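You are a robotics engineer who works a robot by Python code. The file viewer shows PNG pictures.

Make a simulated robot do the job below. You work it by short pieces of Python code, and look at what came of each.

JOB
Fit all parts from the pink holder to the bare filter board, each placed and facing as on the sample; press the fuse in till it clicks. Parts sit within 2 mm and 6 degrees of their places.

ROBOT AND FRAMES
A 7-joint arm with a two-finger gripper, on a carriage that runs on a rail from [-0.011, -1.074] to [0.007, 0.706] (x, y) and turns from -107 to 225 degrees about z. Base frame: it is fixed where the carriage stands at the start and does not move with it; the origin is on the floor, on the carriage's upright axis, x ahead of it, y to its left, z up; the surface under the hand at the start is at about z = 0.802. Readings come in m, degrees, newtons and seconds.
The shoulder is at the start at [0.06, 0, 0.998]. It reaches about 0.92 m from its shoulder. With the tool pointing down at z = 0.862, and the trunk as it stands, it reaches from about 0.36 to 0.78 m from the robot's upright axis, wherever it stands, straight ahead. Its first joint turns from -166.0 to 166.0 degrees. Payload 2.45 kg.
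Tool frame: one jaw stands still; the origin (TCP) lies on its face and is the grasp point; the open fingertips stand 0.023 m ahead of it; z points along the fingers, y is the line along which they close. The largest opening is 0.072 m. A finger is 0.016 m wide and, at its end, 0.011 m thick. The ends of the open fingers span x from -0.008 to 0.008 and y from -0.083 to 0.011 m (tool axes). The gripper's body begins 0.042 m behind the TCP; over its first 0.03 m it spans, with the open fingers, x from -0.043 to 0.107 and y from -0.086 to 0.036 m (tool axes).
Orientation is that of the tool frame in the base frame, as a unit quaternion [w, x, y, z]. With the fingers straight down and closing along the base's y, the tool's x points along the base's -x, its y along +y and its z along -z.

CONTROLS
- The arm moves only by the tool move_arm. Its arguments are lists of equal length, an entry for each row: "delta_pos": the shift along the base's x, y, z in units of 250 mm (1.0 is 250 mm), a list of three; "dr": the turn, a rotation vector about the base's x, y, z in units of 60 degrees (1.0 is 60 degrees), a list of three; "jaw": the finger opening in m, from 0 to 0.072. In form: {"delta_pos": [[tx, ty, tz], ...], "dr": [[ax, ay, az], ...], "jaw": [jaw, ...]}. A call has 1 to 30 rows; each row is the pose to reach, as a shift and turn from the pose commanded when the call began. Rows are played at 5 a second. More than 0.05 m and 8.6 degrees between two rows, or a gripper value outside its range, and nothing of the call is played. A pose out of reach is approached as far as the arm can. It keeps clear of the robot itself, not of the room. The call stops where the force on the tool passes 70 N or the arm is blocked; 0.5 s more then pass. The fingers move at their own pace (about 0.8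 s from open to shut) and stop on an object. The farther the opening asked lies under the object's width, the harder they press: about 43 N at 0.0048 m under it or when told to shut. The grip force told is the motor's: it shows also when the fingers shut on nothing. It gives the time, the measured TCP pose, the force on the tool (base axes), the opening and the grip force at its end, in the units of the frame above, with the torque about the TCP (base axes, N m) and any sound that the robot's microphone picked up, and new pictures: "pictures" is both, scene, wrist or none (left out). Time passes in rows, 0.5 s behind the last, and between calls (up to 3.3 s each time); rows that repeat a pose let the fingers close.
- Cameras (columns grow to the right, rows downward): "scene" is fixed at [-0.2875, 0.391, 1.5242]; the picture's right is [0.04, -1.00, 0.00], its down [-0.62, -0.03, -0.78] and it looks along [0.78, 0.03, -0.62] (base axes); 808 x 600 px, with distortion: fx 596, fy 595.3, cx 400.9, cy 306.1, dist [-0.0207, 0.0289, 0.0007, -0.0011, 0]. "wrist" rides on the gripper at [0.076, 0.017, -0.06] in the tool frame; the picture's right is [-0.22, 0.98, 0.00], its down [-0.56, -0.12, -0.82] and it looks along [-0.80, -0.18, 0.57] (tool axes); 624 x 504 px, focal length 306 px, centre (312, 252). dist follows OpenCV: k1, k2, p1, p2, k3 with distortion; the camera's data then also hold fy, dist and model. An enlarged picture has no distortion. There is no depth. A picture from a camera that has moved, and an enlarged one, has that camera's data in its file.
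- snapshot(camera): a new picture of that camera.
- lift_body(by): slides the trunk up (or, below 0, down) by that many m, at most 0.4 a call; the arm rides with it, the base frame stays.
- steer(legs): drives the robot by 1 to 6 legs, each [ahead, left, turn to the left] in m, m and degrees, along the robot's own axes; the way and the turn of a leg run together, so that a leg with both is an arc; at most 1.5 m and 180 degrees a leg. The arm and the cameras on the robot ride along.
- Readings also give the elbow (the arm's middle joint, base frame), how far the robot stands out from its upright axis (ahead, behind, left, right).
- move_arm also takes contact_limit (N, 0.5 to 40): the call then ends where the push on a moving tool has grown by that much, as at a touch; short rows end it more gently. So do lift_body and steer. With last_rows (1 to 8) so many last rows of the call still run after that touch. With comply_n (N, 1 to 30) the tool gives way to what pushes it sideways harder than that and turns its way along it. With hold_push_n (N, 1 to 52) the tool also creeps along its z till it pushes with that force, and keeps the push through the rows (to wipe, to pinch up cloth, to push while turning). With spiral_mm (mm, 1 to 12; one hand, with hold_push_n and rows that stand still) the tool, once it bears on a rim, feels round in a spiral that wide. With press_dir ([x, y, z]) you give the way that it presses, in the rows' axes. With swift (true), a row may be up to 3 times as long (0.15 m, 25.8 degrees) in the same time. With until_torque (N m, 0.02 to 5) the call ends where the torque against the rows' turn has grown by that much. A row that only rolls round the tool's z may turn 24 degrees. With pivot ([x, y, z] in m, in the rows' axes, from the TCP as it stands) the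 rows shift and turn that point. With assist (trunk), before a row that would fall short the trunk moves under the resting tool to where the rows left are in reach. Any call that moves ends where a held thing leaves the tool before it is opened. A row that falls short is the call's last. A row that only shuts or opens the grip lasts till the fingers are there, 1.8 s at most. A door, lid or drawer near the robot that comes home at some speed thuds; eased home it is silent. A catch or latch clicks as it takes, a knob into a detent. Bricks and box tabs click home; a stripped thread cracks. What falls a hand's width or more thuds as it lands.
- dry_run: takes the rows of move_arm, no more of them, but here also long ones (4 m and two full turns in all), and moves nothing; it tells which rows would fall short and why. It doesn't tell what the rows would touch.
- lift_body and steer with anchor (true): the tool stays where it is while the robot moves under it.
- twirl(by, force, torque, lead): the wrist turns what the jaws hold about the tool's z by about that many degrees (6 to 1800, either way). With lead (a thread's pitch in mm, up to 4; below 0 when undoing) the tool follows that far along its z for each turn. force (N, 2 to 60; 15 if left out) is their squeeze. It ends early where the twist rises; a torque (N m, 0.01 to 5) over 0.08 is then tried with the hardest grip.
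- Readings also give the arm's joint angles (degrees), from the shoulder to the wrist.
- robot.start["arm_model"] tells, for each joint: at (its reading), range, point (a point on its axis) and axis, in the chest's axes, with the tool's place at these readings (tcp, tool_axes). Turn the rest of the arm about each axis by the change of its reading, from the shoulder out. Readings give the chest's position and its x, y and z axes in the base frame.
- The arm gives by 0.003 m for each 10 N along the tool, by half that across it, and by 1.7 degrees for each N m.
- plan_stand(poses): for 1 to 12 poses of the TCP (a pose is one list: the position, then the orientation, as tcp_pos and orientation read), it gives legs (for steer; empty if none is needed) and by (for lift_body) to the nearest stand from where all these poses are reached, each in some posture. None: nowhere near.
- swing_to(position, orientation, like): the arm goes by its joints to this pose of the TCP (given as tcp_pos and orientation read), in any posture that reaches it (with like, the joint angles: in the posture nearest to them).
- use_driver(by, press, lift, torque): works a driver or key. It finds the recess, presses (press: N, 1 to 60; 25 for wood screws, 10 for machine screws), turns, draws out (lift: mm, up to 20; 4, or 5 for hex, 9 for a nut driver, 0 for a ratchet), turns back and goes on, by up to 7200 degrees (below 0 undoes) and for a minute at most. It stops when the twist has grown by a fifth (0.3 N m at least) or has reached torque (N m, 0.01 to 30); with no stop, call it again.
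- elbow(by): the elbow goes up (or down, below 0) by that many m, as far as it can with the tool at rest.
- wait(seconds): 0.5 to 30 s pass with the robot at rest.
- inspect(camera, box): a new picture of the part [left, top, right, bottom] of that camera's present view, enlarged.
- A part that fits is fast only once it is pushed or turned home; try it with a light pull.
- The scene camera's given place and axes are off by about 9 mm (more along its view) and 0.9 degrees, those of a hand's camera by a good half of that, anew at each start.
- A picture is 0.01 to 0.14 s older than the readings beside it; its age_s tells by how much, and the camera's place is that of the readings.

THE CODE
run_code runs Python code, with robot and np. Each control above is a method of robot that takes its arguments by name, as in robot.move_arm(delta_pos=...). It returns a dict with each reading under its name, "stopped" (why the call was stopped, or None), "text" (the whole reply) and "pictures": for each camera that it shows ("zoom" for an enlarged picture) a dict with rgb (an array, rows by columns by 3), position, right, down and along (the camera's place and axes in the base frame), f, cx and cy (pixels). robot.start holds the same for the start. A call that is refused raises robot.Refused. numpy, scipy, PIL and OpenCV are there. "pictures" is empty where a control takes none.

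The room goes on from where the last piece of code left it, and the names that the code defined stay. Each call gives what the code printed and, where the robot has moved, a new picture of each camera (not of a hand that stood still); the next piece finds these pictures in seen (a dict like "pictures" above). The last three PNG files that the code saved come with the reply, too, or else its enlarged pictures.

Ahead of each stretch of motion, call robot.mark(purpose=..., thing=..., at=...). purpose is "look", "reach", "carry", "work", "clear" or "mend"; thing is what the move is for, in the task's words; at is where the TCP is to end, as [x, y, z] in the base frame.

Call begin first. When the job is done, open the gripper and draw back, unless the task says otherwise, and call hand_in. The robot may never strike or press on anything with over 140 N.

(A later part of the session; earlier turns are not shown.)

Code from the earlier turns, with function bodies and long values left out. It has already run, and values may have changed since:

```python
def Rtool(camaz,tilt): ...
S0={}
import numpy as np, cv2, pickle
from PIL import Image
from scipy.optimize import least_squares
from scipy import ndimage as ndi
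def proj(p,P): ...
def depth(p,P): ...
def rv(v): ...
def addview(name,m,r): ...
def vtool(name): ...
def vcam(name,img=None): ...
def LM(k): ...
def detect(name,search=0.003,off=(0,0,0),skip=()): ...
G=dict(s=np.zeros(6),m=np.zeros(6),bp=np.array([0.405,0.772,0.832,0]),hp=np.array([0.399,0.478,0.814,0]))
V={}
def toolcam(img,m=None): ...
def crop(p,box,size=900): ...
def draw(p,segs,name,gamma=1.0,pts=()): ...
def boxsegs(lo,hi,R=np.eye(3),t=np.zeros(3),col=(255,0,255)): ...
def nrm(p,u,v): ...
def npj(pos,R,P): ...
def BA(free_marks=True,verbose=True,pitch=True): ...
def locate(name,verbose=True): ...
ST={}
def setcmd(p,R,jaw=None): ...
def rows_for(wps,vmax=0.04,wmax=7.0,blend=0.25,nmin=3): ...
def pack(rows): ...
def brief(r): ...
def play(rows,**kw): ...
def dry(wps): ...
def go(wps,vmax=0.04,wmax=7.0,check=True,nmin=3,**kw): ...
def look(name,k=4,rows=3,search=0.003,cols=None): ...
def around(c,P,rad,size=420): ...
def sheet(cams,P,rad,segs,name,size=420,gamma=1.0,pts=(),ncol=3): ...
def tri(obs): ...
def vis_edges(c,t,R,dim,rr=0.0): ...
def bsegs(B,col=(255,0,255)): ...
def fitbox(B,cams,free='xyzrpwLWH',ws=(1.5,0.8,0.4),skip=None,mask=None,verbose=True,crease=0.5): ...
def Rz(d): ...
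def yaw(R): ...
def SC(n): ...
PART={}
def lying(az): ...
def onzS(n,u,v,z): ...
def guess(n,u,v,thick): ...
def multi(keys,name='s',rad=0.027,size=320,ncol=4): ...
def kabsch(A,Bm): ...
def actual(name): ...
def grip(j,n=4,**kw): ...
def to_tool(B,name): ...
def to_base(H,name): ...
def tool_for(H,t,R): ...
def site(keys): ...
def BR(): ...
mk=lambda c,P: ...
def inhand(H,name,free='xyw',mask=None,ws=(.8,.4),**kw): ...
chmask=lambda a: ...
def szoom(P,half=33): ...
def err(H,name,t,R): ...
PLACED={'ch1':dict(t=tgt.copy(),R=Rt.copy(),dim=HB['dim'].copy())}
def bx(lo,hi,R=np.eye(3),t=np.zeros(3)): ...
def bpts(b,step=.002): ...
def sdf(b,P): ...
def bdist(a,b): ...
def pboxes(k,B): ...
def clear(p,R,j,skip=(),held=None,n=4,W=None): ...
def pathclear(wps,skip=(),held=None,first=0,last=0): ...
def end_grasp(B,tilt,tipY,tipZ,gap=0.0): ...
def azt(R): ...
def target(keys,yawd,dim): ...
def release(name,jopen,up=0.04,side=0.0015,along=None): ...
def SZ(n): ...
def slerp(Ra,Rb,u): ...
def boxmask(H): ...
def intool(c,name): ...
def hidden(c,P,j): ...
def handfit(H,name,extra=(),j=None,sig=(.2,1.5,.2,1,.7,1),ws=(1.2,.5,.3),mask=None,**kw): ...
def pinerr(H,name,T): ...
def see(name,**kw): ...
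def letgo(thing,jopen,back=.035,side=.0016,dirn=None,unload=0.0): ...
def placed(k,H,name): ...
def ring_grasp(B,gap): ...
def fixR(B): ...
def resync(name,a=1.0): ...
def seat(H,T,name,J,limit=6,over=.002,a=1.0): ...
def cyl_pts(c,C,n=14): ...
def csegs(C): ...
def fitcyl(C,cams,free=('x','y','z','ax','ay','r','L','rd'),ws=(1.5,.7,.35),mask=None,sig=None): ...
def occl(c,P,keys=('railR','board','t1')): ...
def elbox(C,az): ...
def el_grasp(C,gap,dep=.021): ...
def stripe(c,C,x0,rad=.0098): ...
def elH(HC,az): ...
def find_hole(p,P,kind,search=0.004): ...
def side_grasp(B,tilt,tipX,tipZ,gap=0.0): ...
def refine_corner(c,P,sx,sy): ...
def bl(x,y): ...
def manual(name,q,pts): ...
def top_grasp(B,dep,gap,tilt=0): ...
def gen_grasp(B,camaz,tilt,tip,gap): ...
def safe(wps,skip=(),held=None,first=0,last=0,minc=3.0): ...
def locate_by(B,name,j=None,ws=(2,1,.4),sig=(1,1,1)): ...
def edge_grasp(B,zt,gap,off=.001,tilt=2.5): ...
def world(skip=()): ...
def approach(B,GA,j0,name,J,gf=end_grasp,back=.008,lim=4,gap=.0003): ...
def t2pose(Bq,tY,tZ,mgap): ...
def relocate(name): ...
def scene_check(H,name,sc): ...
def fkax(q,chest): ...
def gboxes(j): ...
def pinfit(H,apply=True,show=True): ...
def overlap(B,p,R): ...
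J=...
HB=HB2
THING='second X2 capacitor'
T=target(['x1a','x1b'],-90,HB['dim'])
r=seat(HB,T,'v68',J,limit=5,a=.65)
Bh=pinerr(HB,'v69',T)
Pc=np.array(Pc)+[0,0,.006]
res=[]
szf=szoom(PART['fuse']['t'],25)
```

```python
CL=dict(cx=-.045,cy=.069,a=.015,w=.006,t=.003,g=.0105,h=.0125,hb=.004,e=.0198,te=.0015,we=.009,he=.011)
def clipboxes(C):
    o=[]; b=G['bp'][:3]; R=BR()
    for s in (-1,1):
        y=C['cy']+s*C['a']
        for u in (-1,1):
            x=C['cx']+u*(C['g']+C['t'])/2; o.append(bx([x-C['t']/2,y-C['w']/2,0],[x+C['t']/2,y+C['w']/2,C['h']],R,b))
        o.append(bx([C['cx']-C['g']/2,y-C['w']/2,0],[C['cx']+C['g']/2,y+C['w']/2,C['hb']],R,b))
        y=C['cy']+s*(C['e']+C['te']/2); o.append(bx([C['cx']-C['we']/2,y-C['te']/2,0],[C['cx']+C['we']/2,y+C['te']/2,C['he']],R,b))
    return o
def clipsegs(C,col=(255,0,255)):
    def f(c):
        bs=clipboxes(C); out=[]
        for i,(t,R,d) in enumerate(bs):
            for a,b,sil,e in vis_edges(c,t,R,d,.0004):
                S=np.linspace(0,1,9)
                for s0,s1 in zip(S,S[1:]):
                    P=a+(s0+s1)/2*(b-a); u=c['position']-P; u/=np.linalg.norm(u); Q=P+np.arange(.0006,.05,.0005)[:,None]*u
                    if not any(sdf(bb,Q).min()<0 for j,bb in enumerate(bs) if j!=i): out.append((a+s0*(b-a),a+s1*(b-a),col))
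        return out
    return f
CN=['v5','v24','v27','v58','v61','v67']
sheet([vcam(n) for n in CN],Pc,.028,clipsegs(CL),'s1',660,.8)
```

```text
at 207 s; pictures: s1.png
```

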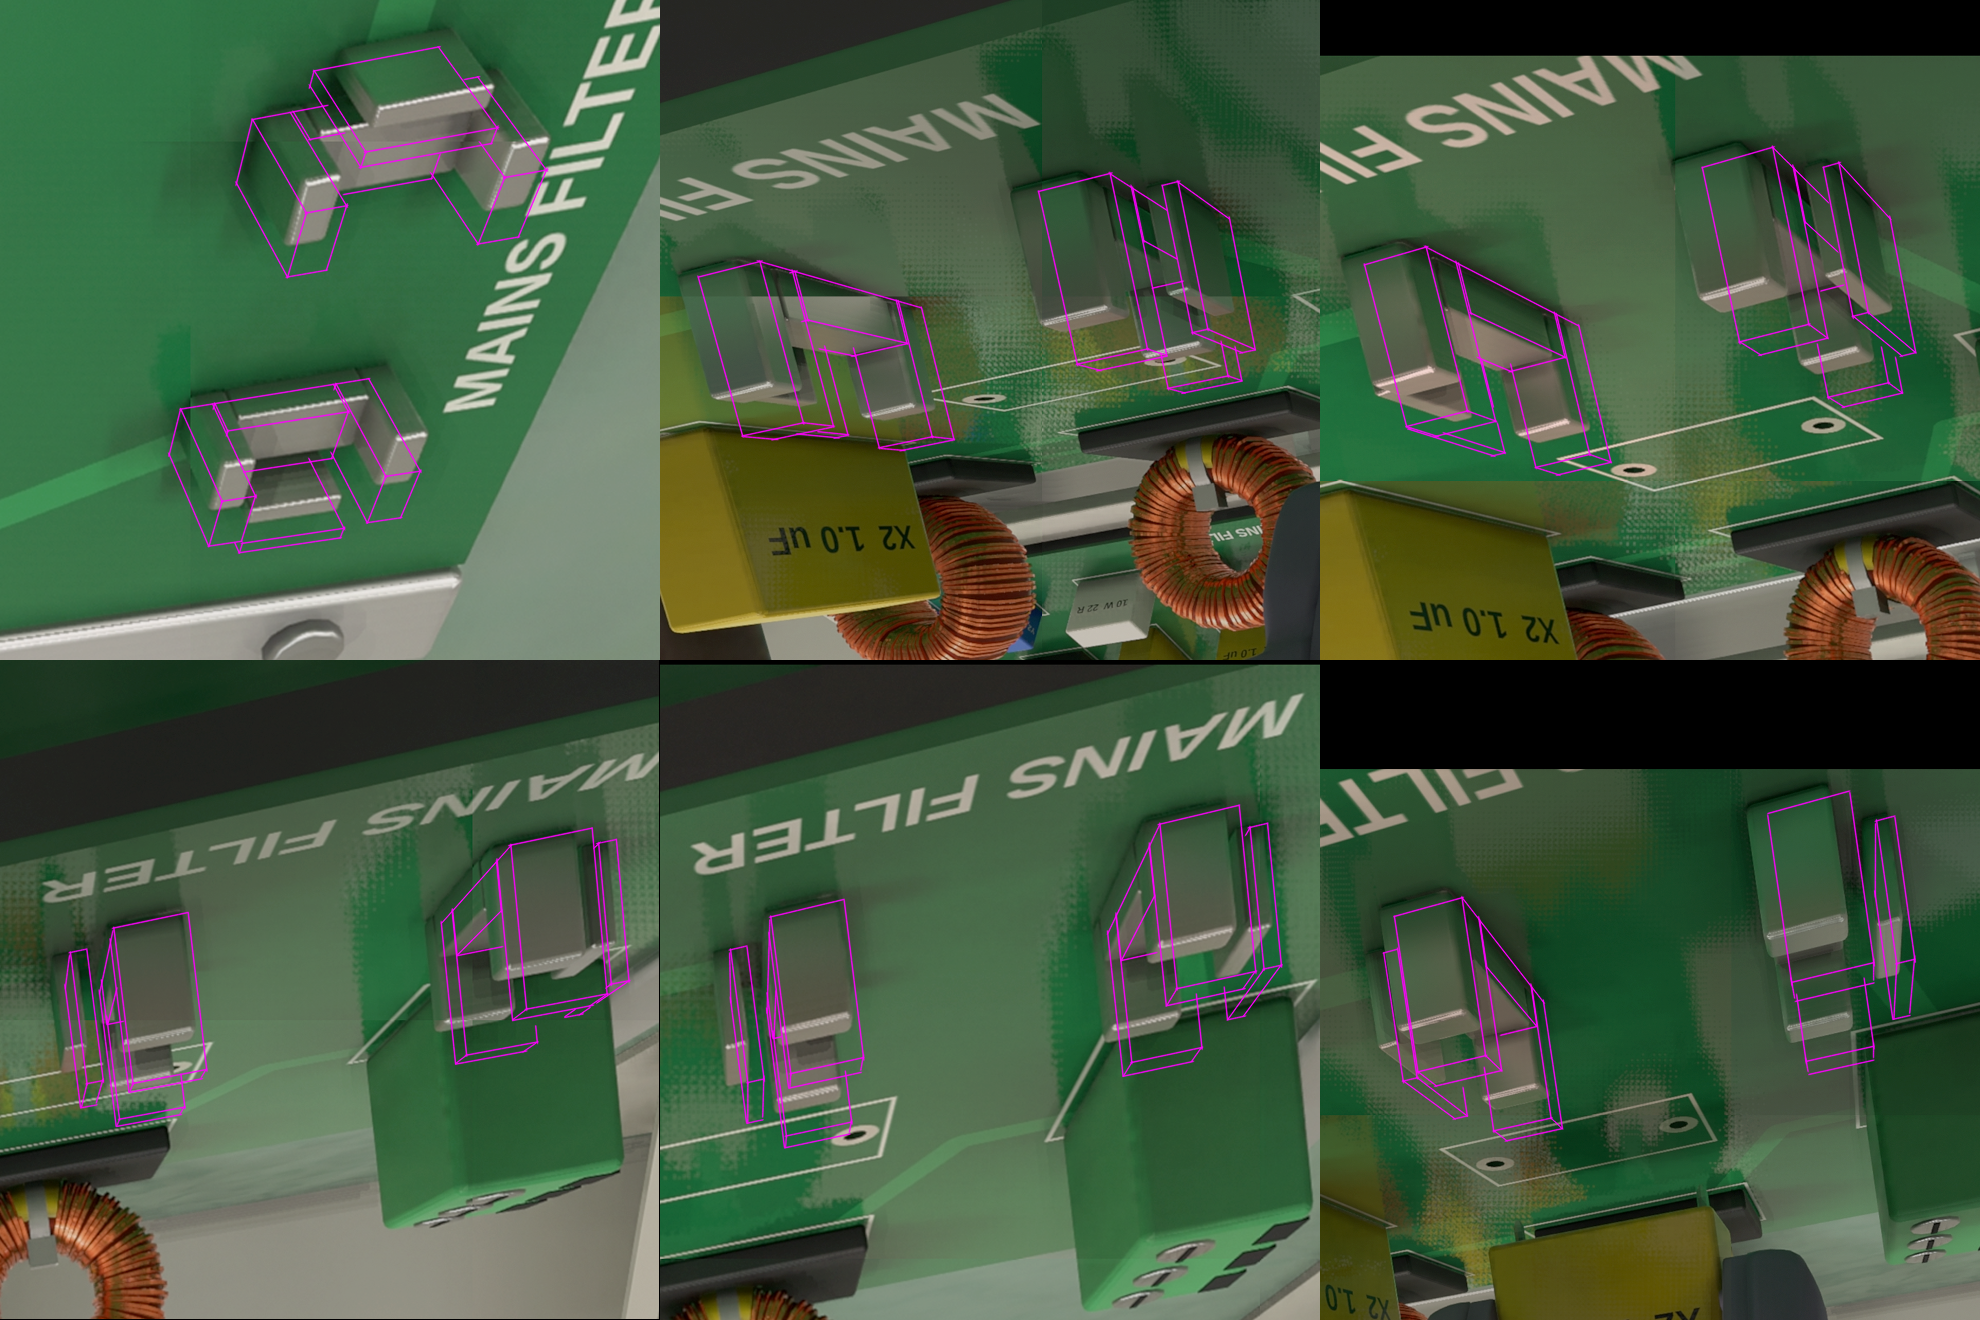

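```python
CL.update(cx=-.0455,cy=.068,a=.0145,h=.010,hb=.003,he=.008,we=.008,e=.0195)
def fitclips(C,cams,ws=(1.0,.6,.35),free=None,sil_only=False):
    keys=list(C) if free is None else free
    imgs=[around(c,Pc,.03,1000) for c in cams]; fl=[cv2.GaussianBlur(np.sqrt(q['rgb'].astype('f4')),(0,0),1.5) for q in imgs]
    for w in ws:
        bs=clipboxes(C); meas=[]
        for ci,(q,F) in enumerate(zip(imgs,fl)):
            ppm=q['f']/depth(q,Pc)[0]/1000
            for i,(t,R,d) in enumerate(bs):
                for a,b,sil,eid in vis_edges(q,t,R,d,.0004):
                    if sil_only and not sil: continue
                    ua,ub=proj(q,[a,b]); dd=ub-ua; ln=np.linalg.norm(dd)
                    if ln<1.2*ppm: continue
                    n=np.array([-dd[1],dd[0]])/ln
                    for s in np.linspace(.2,.8,max(3,int(ln/ppm/1.2))):
                        P=a+s*(b-a); u_=q['position']-P; u_/=np.linalg.norm(u_); Q=P+np.arange(.0002,.05,.0005)[:,None]*u_
                        if any(sdf(bb,Q).min()<.0003 for j,bb in enumerate(bs) if j!=i): continue
                        u=proj(q,P)[0]; o=np.arange(-w*ppm-2,w*ppm+2.1,.5); U=u+o[:,None]*n-.5
                        if U.min()<1 or U.max()>F.shape[0]-3: continue
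                        pr=np.stack([ndi.map_coordinates(F[...,k],[U[:,1],U[:,0]],order=1) for k in range(3)],1); g=np.linalg.norm(pr[4:]-pr[:-4],axis=1); k=g.argmax()
                        if g[k]<.1 or k in (0,len(g)-1): continue
                        meas.append((ci,i,eid,u+o[k+2]*n,1 if sil else .4,ppm))
        def f(x):
            N=dict(C); N.update({k:C[k]+v for k,v in zip(keys,x)}); bs=clipboxes(N)
            E=[[{e[3]:proj(q,[e[0],e[1]]) for e in vis_edges(q,t,R,d,.0004)} for t,R,d in bs] for q in imgs]; r=[]
            for ci,i,eid,u,wt,ppm in meas:
                if eid not in E[ci][i]: r.append(0); continue
                ua,ub=E[ci][i][eid]; d=ub-ua; r.append(wt*((u-ua)[0]*d[1]-(u-ua)[1]*d[0])/np.linalg.norm(d)/ppm)
            return np.r_[r,x/.02]
        s=least_squares(f,np.zeros(len(keys)),loss='cauchy',f_scale=max(.08,w/4),x_scale=1e-3,max_nfev=12)
        C.update({k:C[k]+v for k,v in zip(keys,s.x)})
    print(len(meas),'med %.3f'%np.median(np.abs(s.fun[:len(meas)])),{k:round(v*1e3,2) for k,v in C.items()}); return C
fitclips(CL,[vcam(n) for n in CN+['v6']])
sheet([vcam(n) for n in CN],Pc,.028,clipsegs(CL),'s1',660,.8)
```

```text
1518 med 0.063 {'cx': np.float64(-45.98), 'cy': np.float64(67.97), 'a': np.float64(14.52), 'w': np.float64(5.95), 't': np.float64(3.02), 'g': np.float64(11.2), 'h': np.float64(9.59), 'hb': np.float64(4.03), 'e': np.float64(19.68), 'te': np.float64(2.09), 'we': np.float64(8.11), 'he': np.float64(8.03)}
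at 207 s; pictures: s1.png
```

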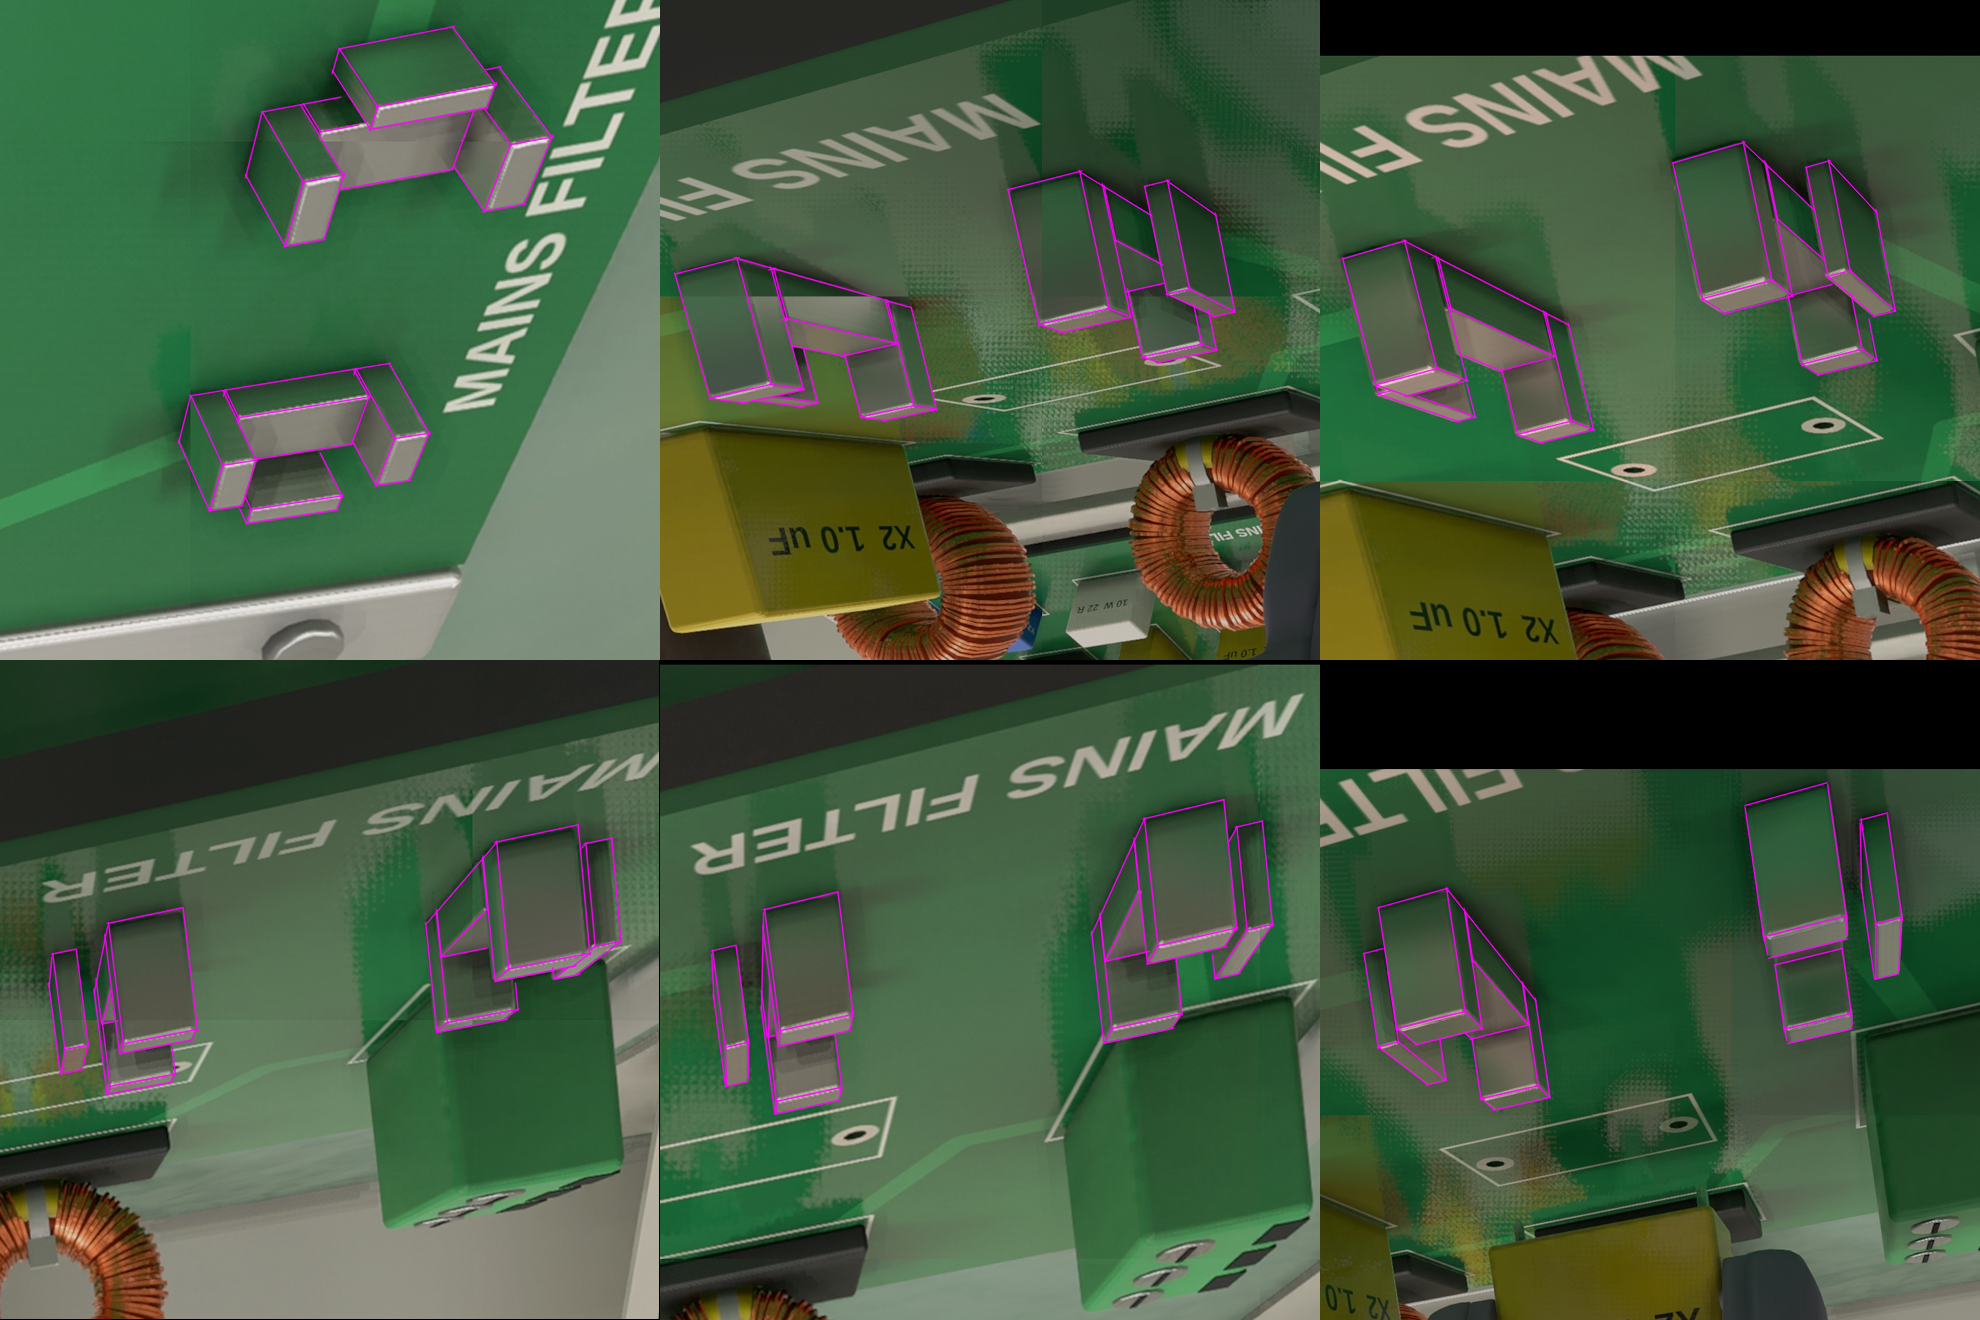

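```python
zs_=robot.inspect(camera='scene',box=[205,228,305,302])['pictures']['zoom']
Image.fromarray(zs_['rgb']).save('s2.png')
F0=PART['fuse']; ax=F0['R'][:,0]
CF=dict(t=F0['t']-ax*.019+[0,0,.0004],a=-ax,r=.00515,L=.038,rr=.0005)
fc=[szf,vcam('v39'),vcam('v40'),vcam('v63')]
sheet(fc,F0['t'],.028,csegs(CF),'s1',660,.9,ncol=2)
```

```text
at 207 s; pictures: s2.png, s1.png
```

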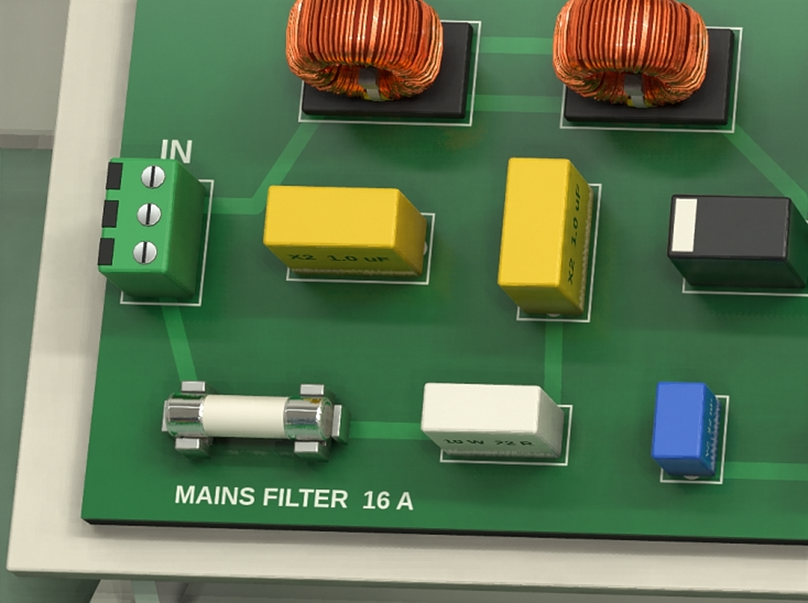

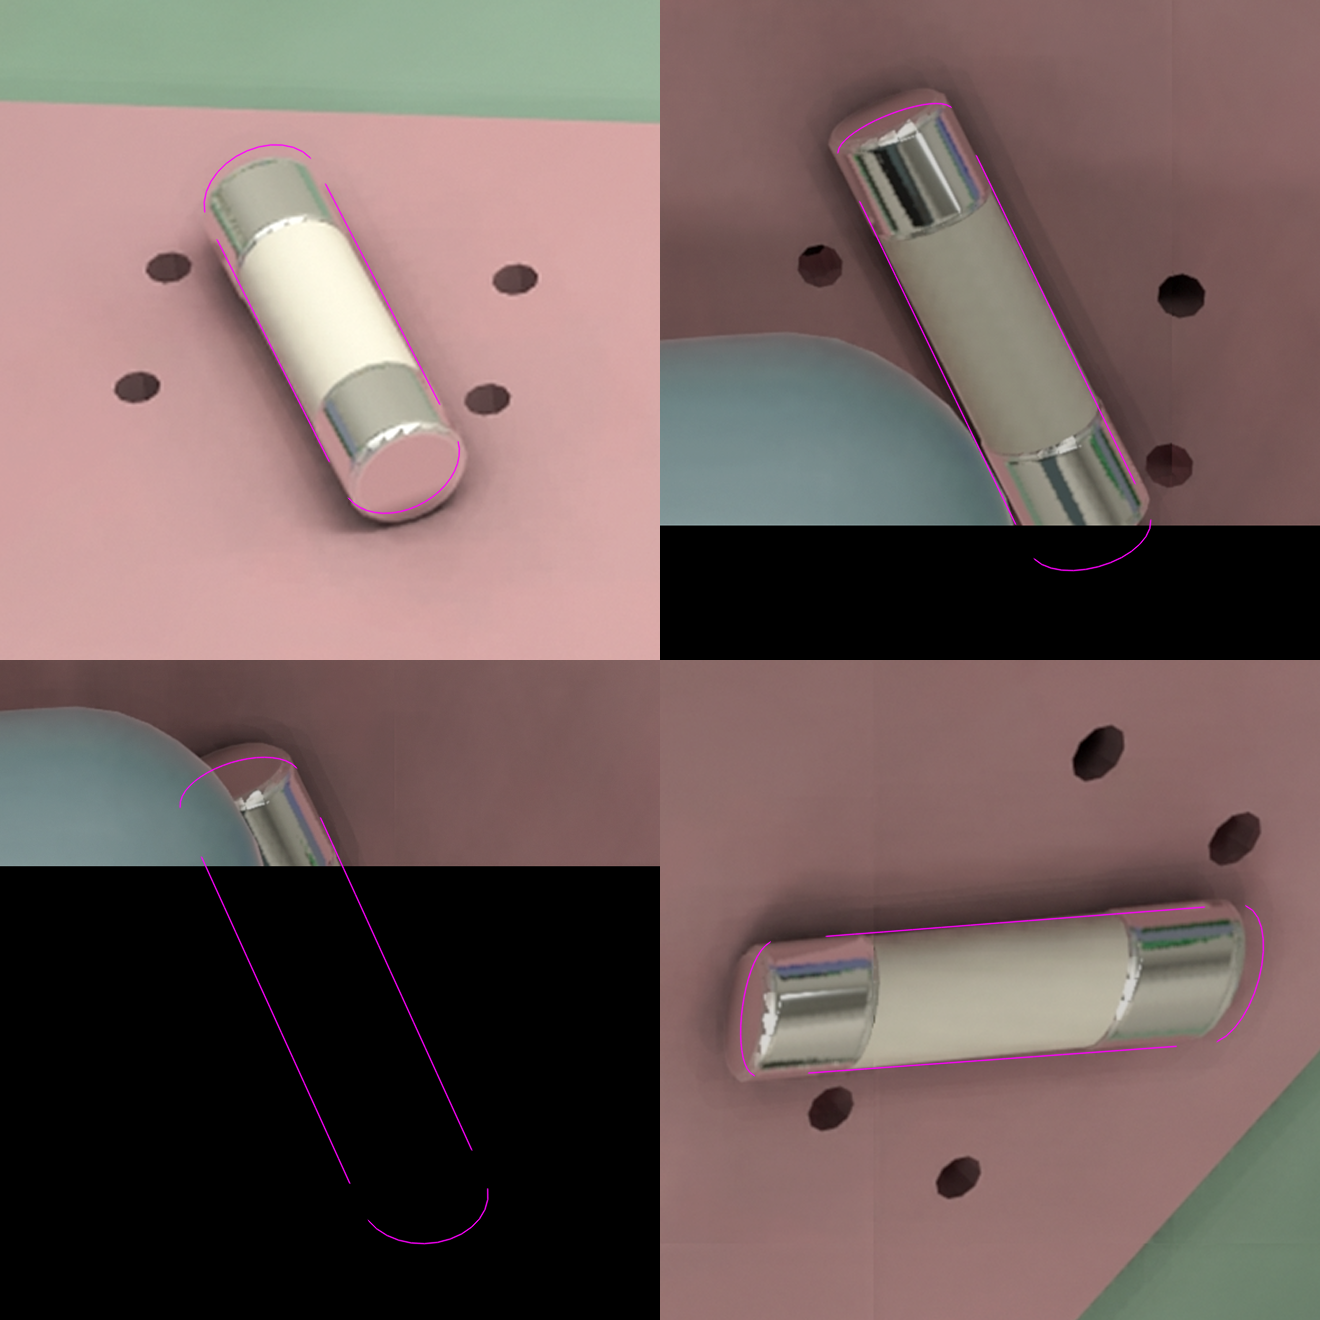

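```python
def fuse_pts(c,F,n=12):
    t,a=F['t'],F['a']; e=c['position']-t; er=e-(e@a)*a; D=np.linalg.norm(er); u=er/D; v=np.cross(a,u); out=[]; rr=F['rr']
    for s in (-1,1):
        for r,h0,h1,kd,m in ((F['rb'],-F['lb']+.002,F['lb']-.002,'body',n),(F['rc'],F['lb']+.0012,F['L']/2-.0012,'cap+',6),(F['rc'],-F['lb']-.0012,-F['L']/2+.0012,'cap-',6)):
            ph=np.arccos(r/D); nn=np.cos(ph)*u+s*np.sin(ph)*v
            for h in np.linspace(h0,h1,m): out.append((t+a*h+r*nn,kd+str(s)))
    ph=np.arccos(F['rc']/D)
    def rim(h,d,angs,kd):   # rounded edge of a cap whose face lies at h and looks along d*a
        for an in angs:
            w=np.cos(an)*u+np.sin(an)*v; P=t+a*(h-d*rr)+(F['rc']-rr)*w; q=c['position']-P; nn=(q@a)*w-(q@w)*a; nn/=np.linalg.norm(nn)
            if nn@(w+d*a)<0: nn=-nn
            out.append((P+rr*nn,kd))
    fr=np.linspace(-ph+.3,ph-.3,n); bk=np.linspace(ph+.3,2*np.pi-ph-.3,n)
    for s in (-1,1):
        rim(s*F['L']/2,s,bk if s*(e@a)>F['L']/2 else fr,'end'+str(s))
        if s*(e@a)>F['lb']: rim(s*F['lb'],-s,fr,'in'+str(s))
        else:
            for an in fr: out.append((t+a*s*F['lb']+F['rb']*(np.cos(an)*u+np.sin(an)*v),'in'+str(s)))
    return out
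def fsegs(F,col=(255,0,255)):
    def f(c):
        p=fuse_pts(c,F); return [(a[0],b[0],col) for a,b in zip(p,p[1:]) if a[1]==b[1]]
    return f
def fitfuse(F,cams,free=('x','y','z','a1','a2','L','lb','rb','rc'),ws=(1.2,.6,.3),mask=None,sig=None,up=np.array([0,0,1.])):
    imgs=[around(c,F['t'],.027,900) for c in cams]; fl=[cv2.GaussianBlur(np.sqrt(q['rgb'].astype('f4')),(0,0),1.5) for q in imgs]
    F0=dict(F); e1=np.cross(up,F['a']); e1/=np.linalg.norm(e1); e2=np.cross(F['a'],e1)
    def app(x):
        d=dict(zip(free,x)); N=dict(F0); g=lambda k:d.get(k,0.)
        N['t']=F0['t']+np.array([g('x'),g('y'),g('z')]); a=F0['a']+(g('a1')*e1+g('a2')*e2)/.019; N['a']=a/np.linalg.norm(a)
        for k in ('L','lb','rb','rc'): N[k]=F0[k]+g(k)
        return N
    x=np.zeros(len(free))
    for w in ws:
        N=app(x); meas=[]
        for ci,(q,Fl) in enumerate(zip(imgs,fl)):
            ppm=q['f']/depth(q,N['t'])[0]/1000; pts=fuse_pts(q,N)
            for i,(P,kd) in enumerate(pts):
                if mask is not None and mask(ci,cams[ci],P,kd): continue
                j=i+1 if i+1<len(pts) and pts[i+1][1]==kd else i-1
                u,u2=proj(q,[P,pts[j][0]]); d=u2-u; n=np.array([-d[1],d[0]])/np.linalg.norm(d)
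                o=np.arange(-w*ppm-2,w*ppm+2.1,0.5); U=u+o[:,None]*n-0.5
                if U.min()<1 or U.max()>Fl.shape[0]-3: continue
                pr=np.stack([ndi.map_coordinates(Fl[...,k],[U[:,1],U[:,0]],order=1) for k in range(3)],1)
                if pr.min()<.5: continue
                g=np.linalg.norm(pr[4:]-pr[:-4],axis=1); k=g.argmax()
                if g[k]<.1 or k in (0,len(g)-1): continue
                meas.append((ci,i,u+o[k+2]*n,n,ppm,kd))
        def f(x):
            N=app(x); U=[proj(q,[p[0] for p in fuse_pts(q,N)]) for q in imgs]
            return np.r_[[(U[ci][i]-u)@n/ppm for ci,i,u,n,ppm,kd in meas],x/.02 if sig is None else np.repeat(.07*x/(np.array(sig)*1e-3),20)]
        s=least_squares(f,x,loss='cauchy',f_scale=max(.08,w/4),x_scale=1e-3); x=s.x
    F.update(app(x)); print('n',len(meas),'med %.3f'%np.median(np.abs(s.fun[:len(meas)])),{k:np.round(np.array(v)*(1 if k=='a' else 1e3),3 if k=='a' else 2) for k,v in F.items()}); return F
FU=dict(t=F0['t']-ax*.0012+[0,0,.0005],a=ax.copy(),L=.038,lb=.010,rb=.005,rc=.0052,rr=.0006)
fc=[szf,vcam('v39'),vcam('v63')]
fitfuse(FU,fc,ws=(.8,.5,.3))
sheet(fc,FU['t'],.025,fsegs(FU),'s1',660,.9)
print(G['hp'])
```

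```text
n 254 med 0.036 {'t': array([462.17, 577.43, 816.79]), 'a': array([ 0.879,  0.476, -0.009]), 'L': np.float64(37.9), 'lb': np.float64(9.78), 'rb': np.float64(5.02), 'rc': np.float64(5.19), 'rr': np.float64(0.6)}
[ 0.4151  0.4849  0.8117 -0.0112]
at 207 s; pictures: s1.png
```

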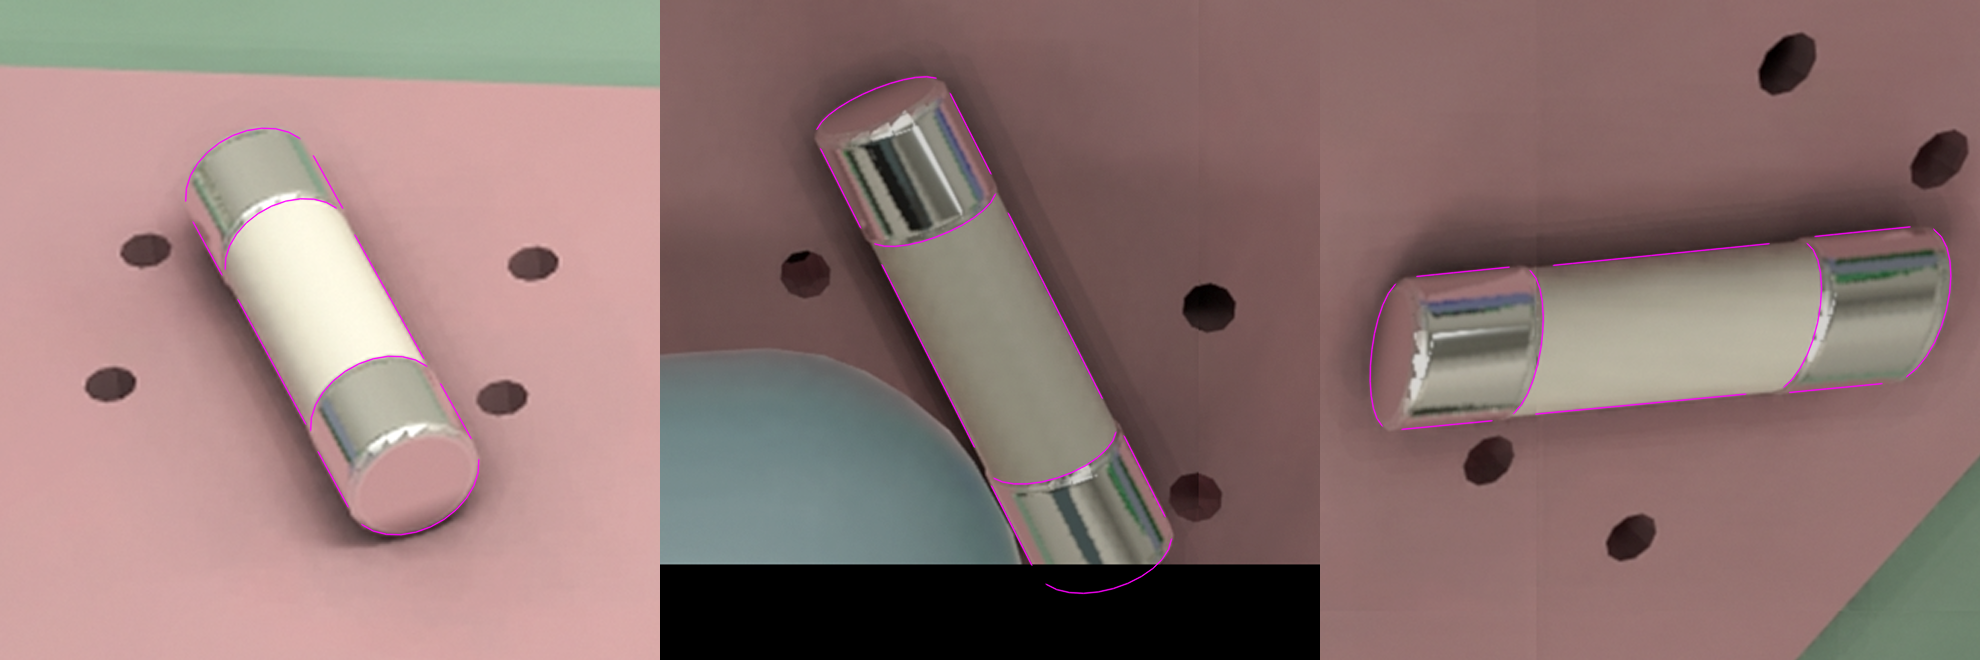

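```python
PLACED['x2b']=dict(T); PLACED['x2b']['rr']=.0008; PART.pop('x2b',None)
FU['a'][2]=0; FU['a']/=np.linalg.norm(FU['a']); FU['t'][2]=G['hp'][2]+.00515
azf=np.degrees(np.arctan2(FU['a'][1],FU['a'][0]))
PART['fuse']=dict(t=FU['t'].copy(),R=Rz(azf),dim=np.array([.038,.0104,.0104]))
Rg=Rtool(180+azf,0); DEP=.0037
def fgrasp(gap): return FU['t']+Rg[:,1]*(.005+gap)+[0,0,.023-DEP]
pg=fgrasp(.001); JF=.019
TF=dict(t=np.array(bl(CL['cx'],CL['cy']))+[0,0,.004+.0052],a=BR()[:,1])
Rp=BR()@Rtool(270,0); ppf=TF['t']+Rp[:,1]*.005+[0,0,.023-DEP]
print(pg,ppf,azt(Rp))
_w=globals().get('_w',world)
def world(skip=()):
    o=_w(skip); o.pop('clips')
    if 'clips' not in skip: o.update({'clip%d'%i:b for i,b in enumerate(clipboxes(CL))})
    return o
print(clear(pg,Rg,JF,skip=['fuse'])); print(clear(ppf,Rp,.018,skip=['fuse'],n=8))
p,R=ST['p'].copy(),ST['R'].copy(); y=R[:,1]; d=np.array([-.3,0,1.]); d/=np.linalg.norm(d); jo=.036
pre=[(p,R,jo),(p+y*.0009,R,jo),(p+y*.0018+d*.001,R,jo)]
keep=(ST['p'].copy(),ST['R'].copy(),ST['jaw'])
setcmd(*pre[-1])
wps=[(p+y*.0018+d*.045,R,jo),(np.array([.42,.74,.93]),Rtool(192,18),.028),(fgrasp(.002)+[0,.004,.055],Rg,JF),(fgrasp(.002)+[0,0,.016],Rg,JF)]
safe(wps,minc=-1); safe(wps,first=6); rest=rows_for(wps)
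setcmd(*keep)
print(len(rest),robot.dry_run(**pack(pre+rest))['text'])
print(robot.dry_run(**pack((rest+[(pg,Rg,JF),(pg+[0,0,.07],Rg,.01),(ppf+[0,0,.06],Rp,.01),(ppf,Rp,.01)])))['text'])
```

```text
[0.4593 0.5827 0.8362] [0.3683 0.8555 0.8623] (np.float64(269.3), np.float64(0.0), np.float64(0.0))
[(1.4, 'f0', 'holder'), (13.4, 'f0', 'table'), (35.1, 'motor', 'holder'), (44.4, 'motor', 'sampleparts')]
[(3.5, 'f0', 'clip0'), (3.5, 'f0', 'clip4'), (3.8, 'f0', 'clip2'), (3.8, 'f0', 'clip6'), (5.5, 'f0', 'board'), (5.6, 'm0', 'clip1'), (5.6, 'm0', 'clip5'), (11.7, 'f0', 'clip3')]
path 48 [(1.7, ('f0', 'x2b'), 0), (7.3, ('f0', 'fuse'), 47), (8.5, ('m1', 'x2a'), 0), (9.8, ('f1', 't1'), 0), (10.9, ('m0', 'x2a'), 2)]
path 48 [(7.3, ('f0', 'fuse'), 47), (17.4, ('f0', 'holder'), 47), (22.4, ('f0', 'el'), 29), (27.3, ('m0', 'x2a'), 6), (28.5, ('f0', 'x2b'), 6)]
12 every row is in reach
every row is in reach
at 207 s; pictures: scene, wrist
```

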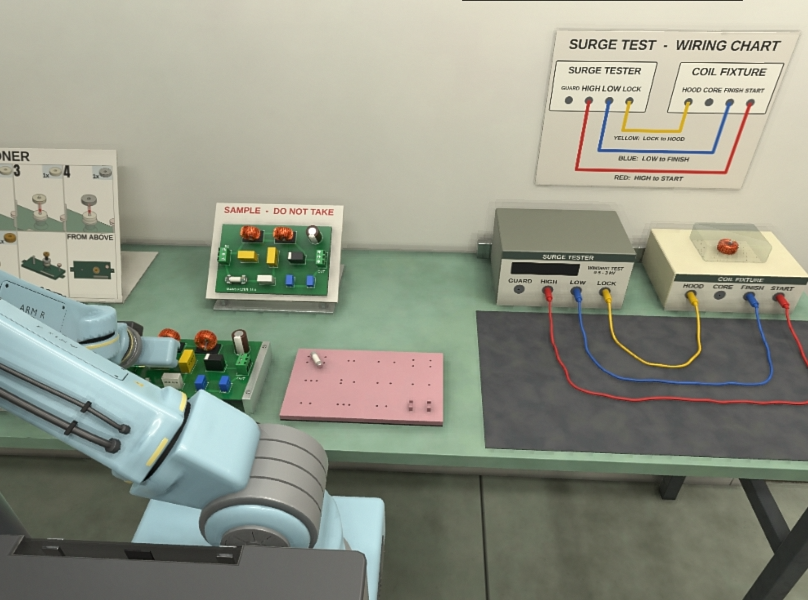

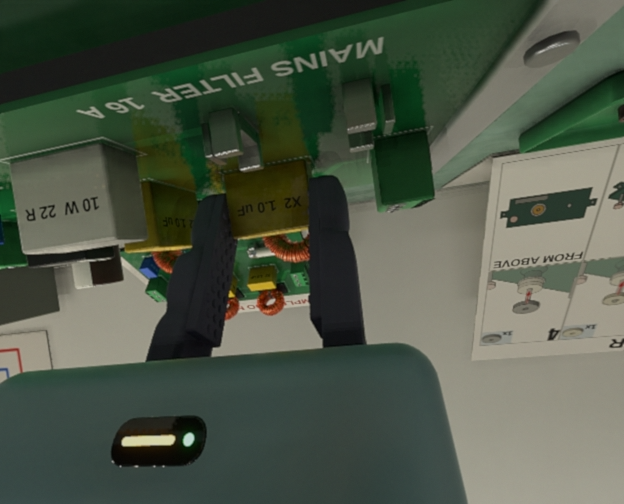

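```python
letgo(THING,jo,back=.035,side=.0018,dirn=[-.3,0,1])
THING='fuse'
wps=[(np.array([.415,.76,.935]),Rtool(190,22),.030),(fgrasp(.002)+[0,.004,.06],Rg,JF),(fgrasp(.002)+[0,0,.016],Rg,JF)]
safe(wps)
robot.mark(purpose='reach',thing=THING,at=pg.tolist())
r=go(wps,vmax=.035)
see('v70')
sheet([vcam('v70')],FU['t'],.035,fsegs(FU),'s',800,.9)
zb=robot.inspect(camera='scene',box=[100,300,275,420])
```

```text
t 208.6 tcp [0.3937, 0.8511, 0.8979] off cmd mm [-1.1 -1.6  0.3] deg [ 0.1 -0.   0. ] F [-1.0, -0.4, -0.1] w 0.036 gf 0.1 q [-94.7, 40.5, -52.3, 131.4, -28.1, -2.1, 85.8] stopped None
   extra {"joints allow a turn about the tool's z of": [190.0, -160.0]}
path 44 [(7.3, ('f0', 'fuse'), 43), (17.4, ('f0', 'holder'), 43), (19.0, ('f0', 'x2b'), 0), (19.1, ('m0', 'x2a'), 0), (23.6, ('f0', 't1'), 0)]
dry: every row is in reach
t 211.8 tcp [0.457, 0.5825, 0.8529] off cmd mm [-1.8 -1.1  0.7] deg [ 0.3 -0.2 -0.4] F [-0.5, 1.0, -0.1] w 0.0195 gf 0.1 q [3.4, 31.7, 10.7, 128.2, -21.4, 24.3, -14.6] stopped None
   extra {"joints allow a turn about the tool's z of": [340.0, -190.0]}
v70 8 holes; offset mm [-0.1565  0.0293  0.    ] sd [0.2101 0.2019 0.    ]
v70 8 rms mm 0.012 d [ 0.68 -0.05 -0.82] [-0.03  0.02 -0.01]
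v70 8 holes; offset mm [-0.0017 -0.0012  0.    ] sd [0.0078 0.0145 0.    ]
v70 8 rms mm 0.011 d [ 0.68 -0.04 -0.83] [-0.04  0.02 -0.01]
at 212 s; pictures: scene, wrist, _.png, s.png
```

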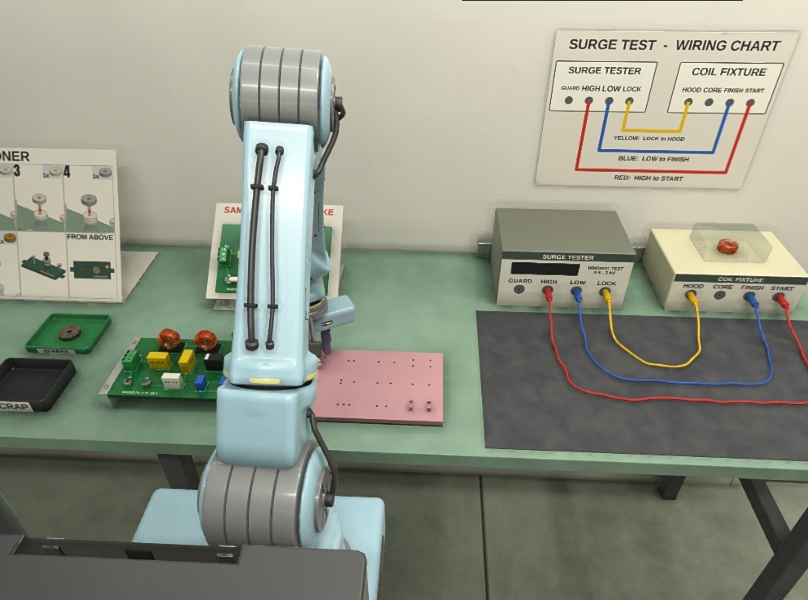

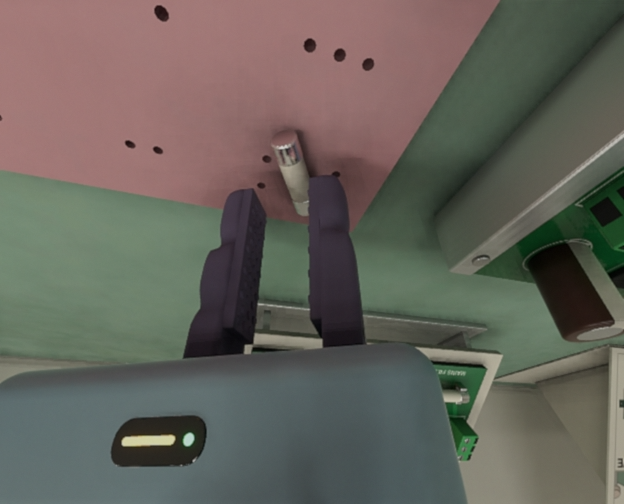

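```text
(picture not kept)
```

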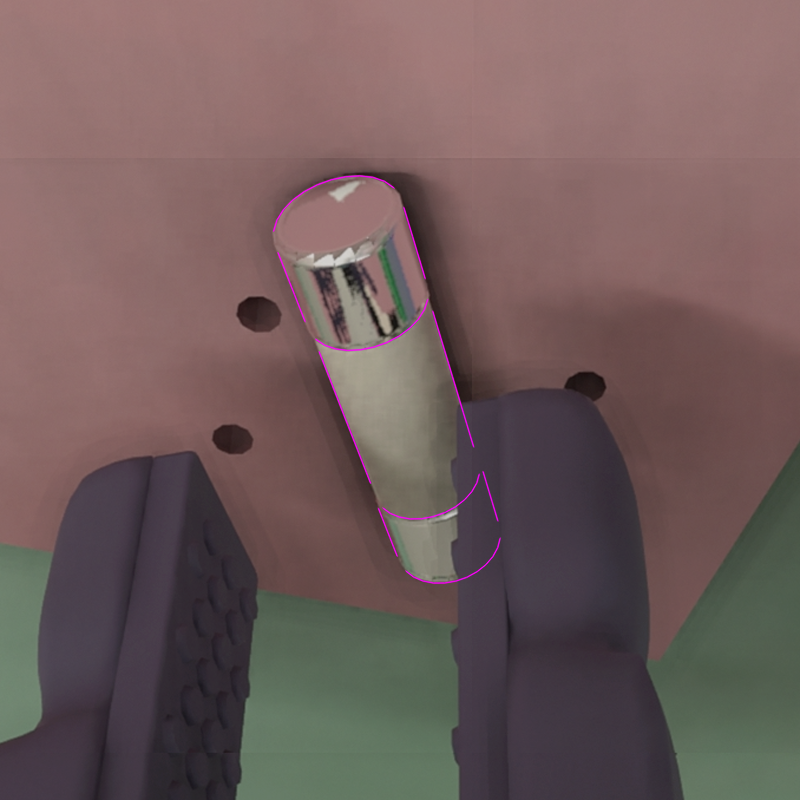

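```python
fitfuse(FU,[szf,vcam('v63'),vcam('v70')],free=('x','y','z','a1'),ws=(.4,.25),mask=lambda ci,c,P,kd: ci==2 and hidden(intool(c,'v70'),vtool('v70')[1].T@(P-vtool('v70')[0]),JF))
resync('v70',.6)
pg=fgrasp(.0012)+[0,0,.0003]
r=go([(pg,Rg,JF)],vmax=.005,check=False,contact_limit=4)
see('v71')
tp,tR=vtool('v71'); print('fuse in tool mm',np.round(tR.T@(FU['t']-tp)*1e3,2),np.round(tR.T@FU['a'],3))
sheet([vcam('v71')],FU['t'],.03,fsegs(FU),'s',800,.9)
Image.fromarray(zb['pictures']['zoom']['rgb']).save('s1.png')
```

```text
n 233 med 0.044 {'t': array([462.1 , 577.43, 816.92]), 'a': array([0.878, 0.478, 0.   ]), 'L': np.float64(37.9), 'lb': np.float64(9.78), 'rb': np.float64(5.02), 'rc': np.float64(5.19), 'rr': np.float64(0.6)}
resync mm [-0.93 -1.18 -0.24] deg [ 0.23 -0.18 -0.42] x 0.6
t 213.4 tcp [0.4593, 0.5819, 0.8364] off cmd mm [ 0.2 -1.  -0.1] deg [ 0.3 -0.2  0.1] F [-0.2, 0.1, 0.6] w 0.0195 gf 0.1 q [2.6, 33.9, 9.6, 128.0, -21.7, 21.8, -13.7] stopped None
   extra {"joints allow a turn about the tool's z of": [340.0, -200.0]}
v71 6 holes; offset mm [-0.5316 -0.0893  0.    ] sd [0.1928 0.2621 0.    ]
v71 6 rms mm 0.007 d [0.1  0.15 0.72] [-0.02  0.01 -0.02]
v71 7 holes; offset mm [-0.0136 -0.0284  0.    ] sd [0.0298 0.0643 0.    ]
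v71 7 rms mm 0.046 d [0.05 0.14 0.83] [ 0.06 -0.04  0.  ]
fuse in tool mm [ 0.24 -5.39 20.21] [-1.     0.001  0.006]
at 213 s; pictures: scene, wrist, _.png, s.png, s1.png
```

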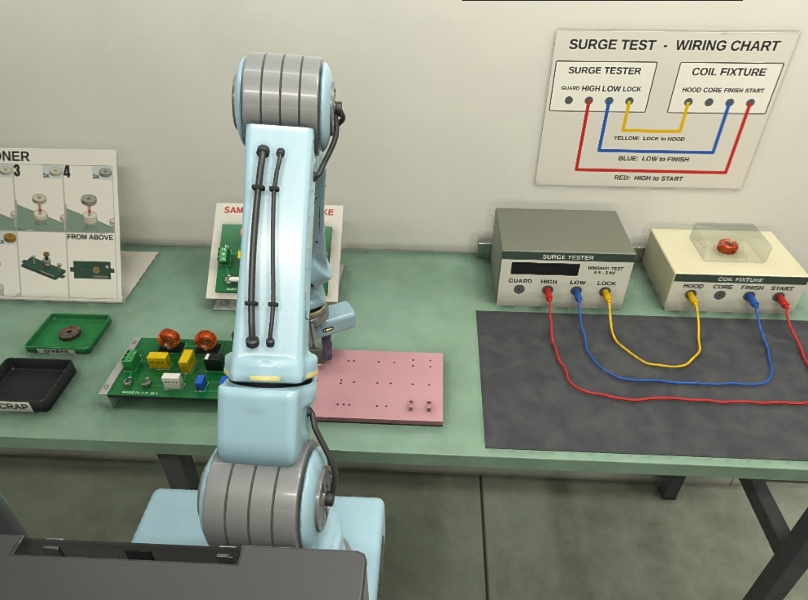

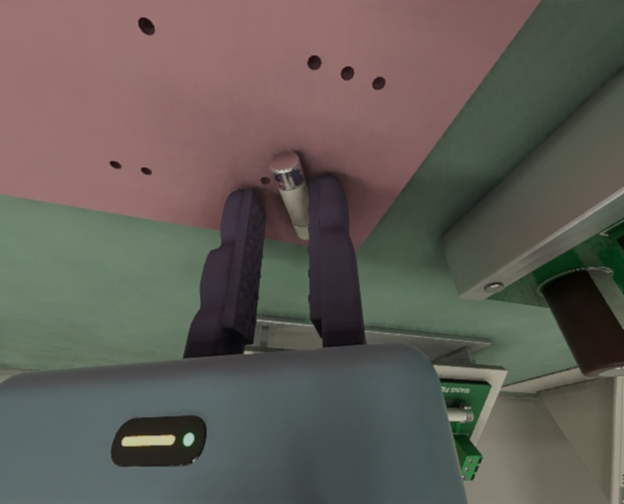

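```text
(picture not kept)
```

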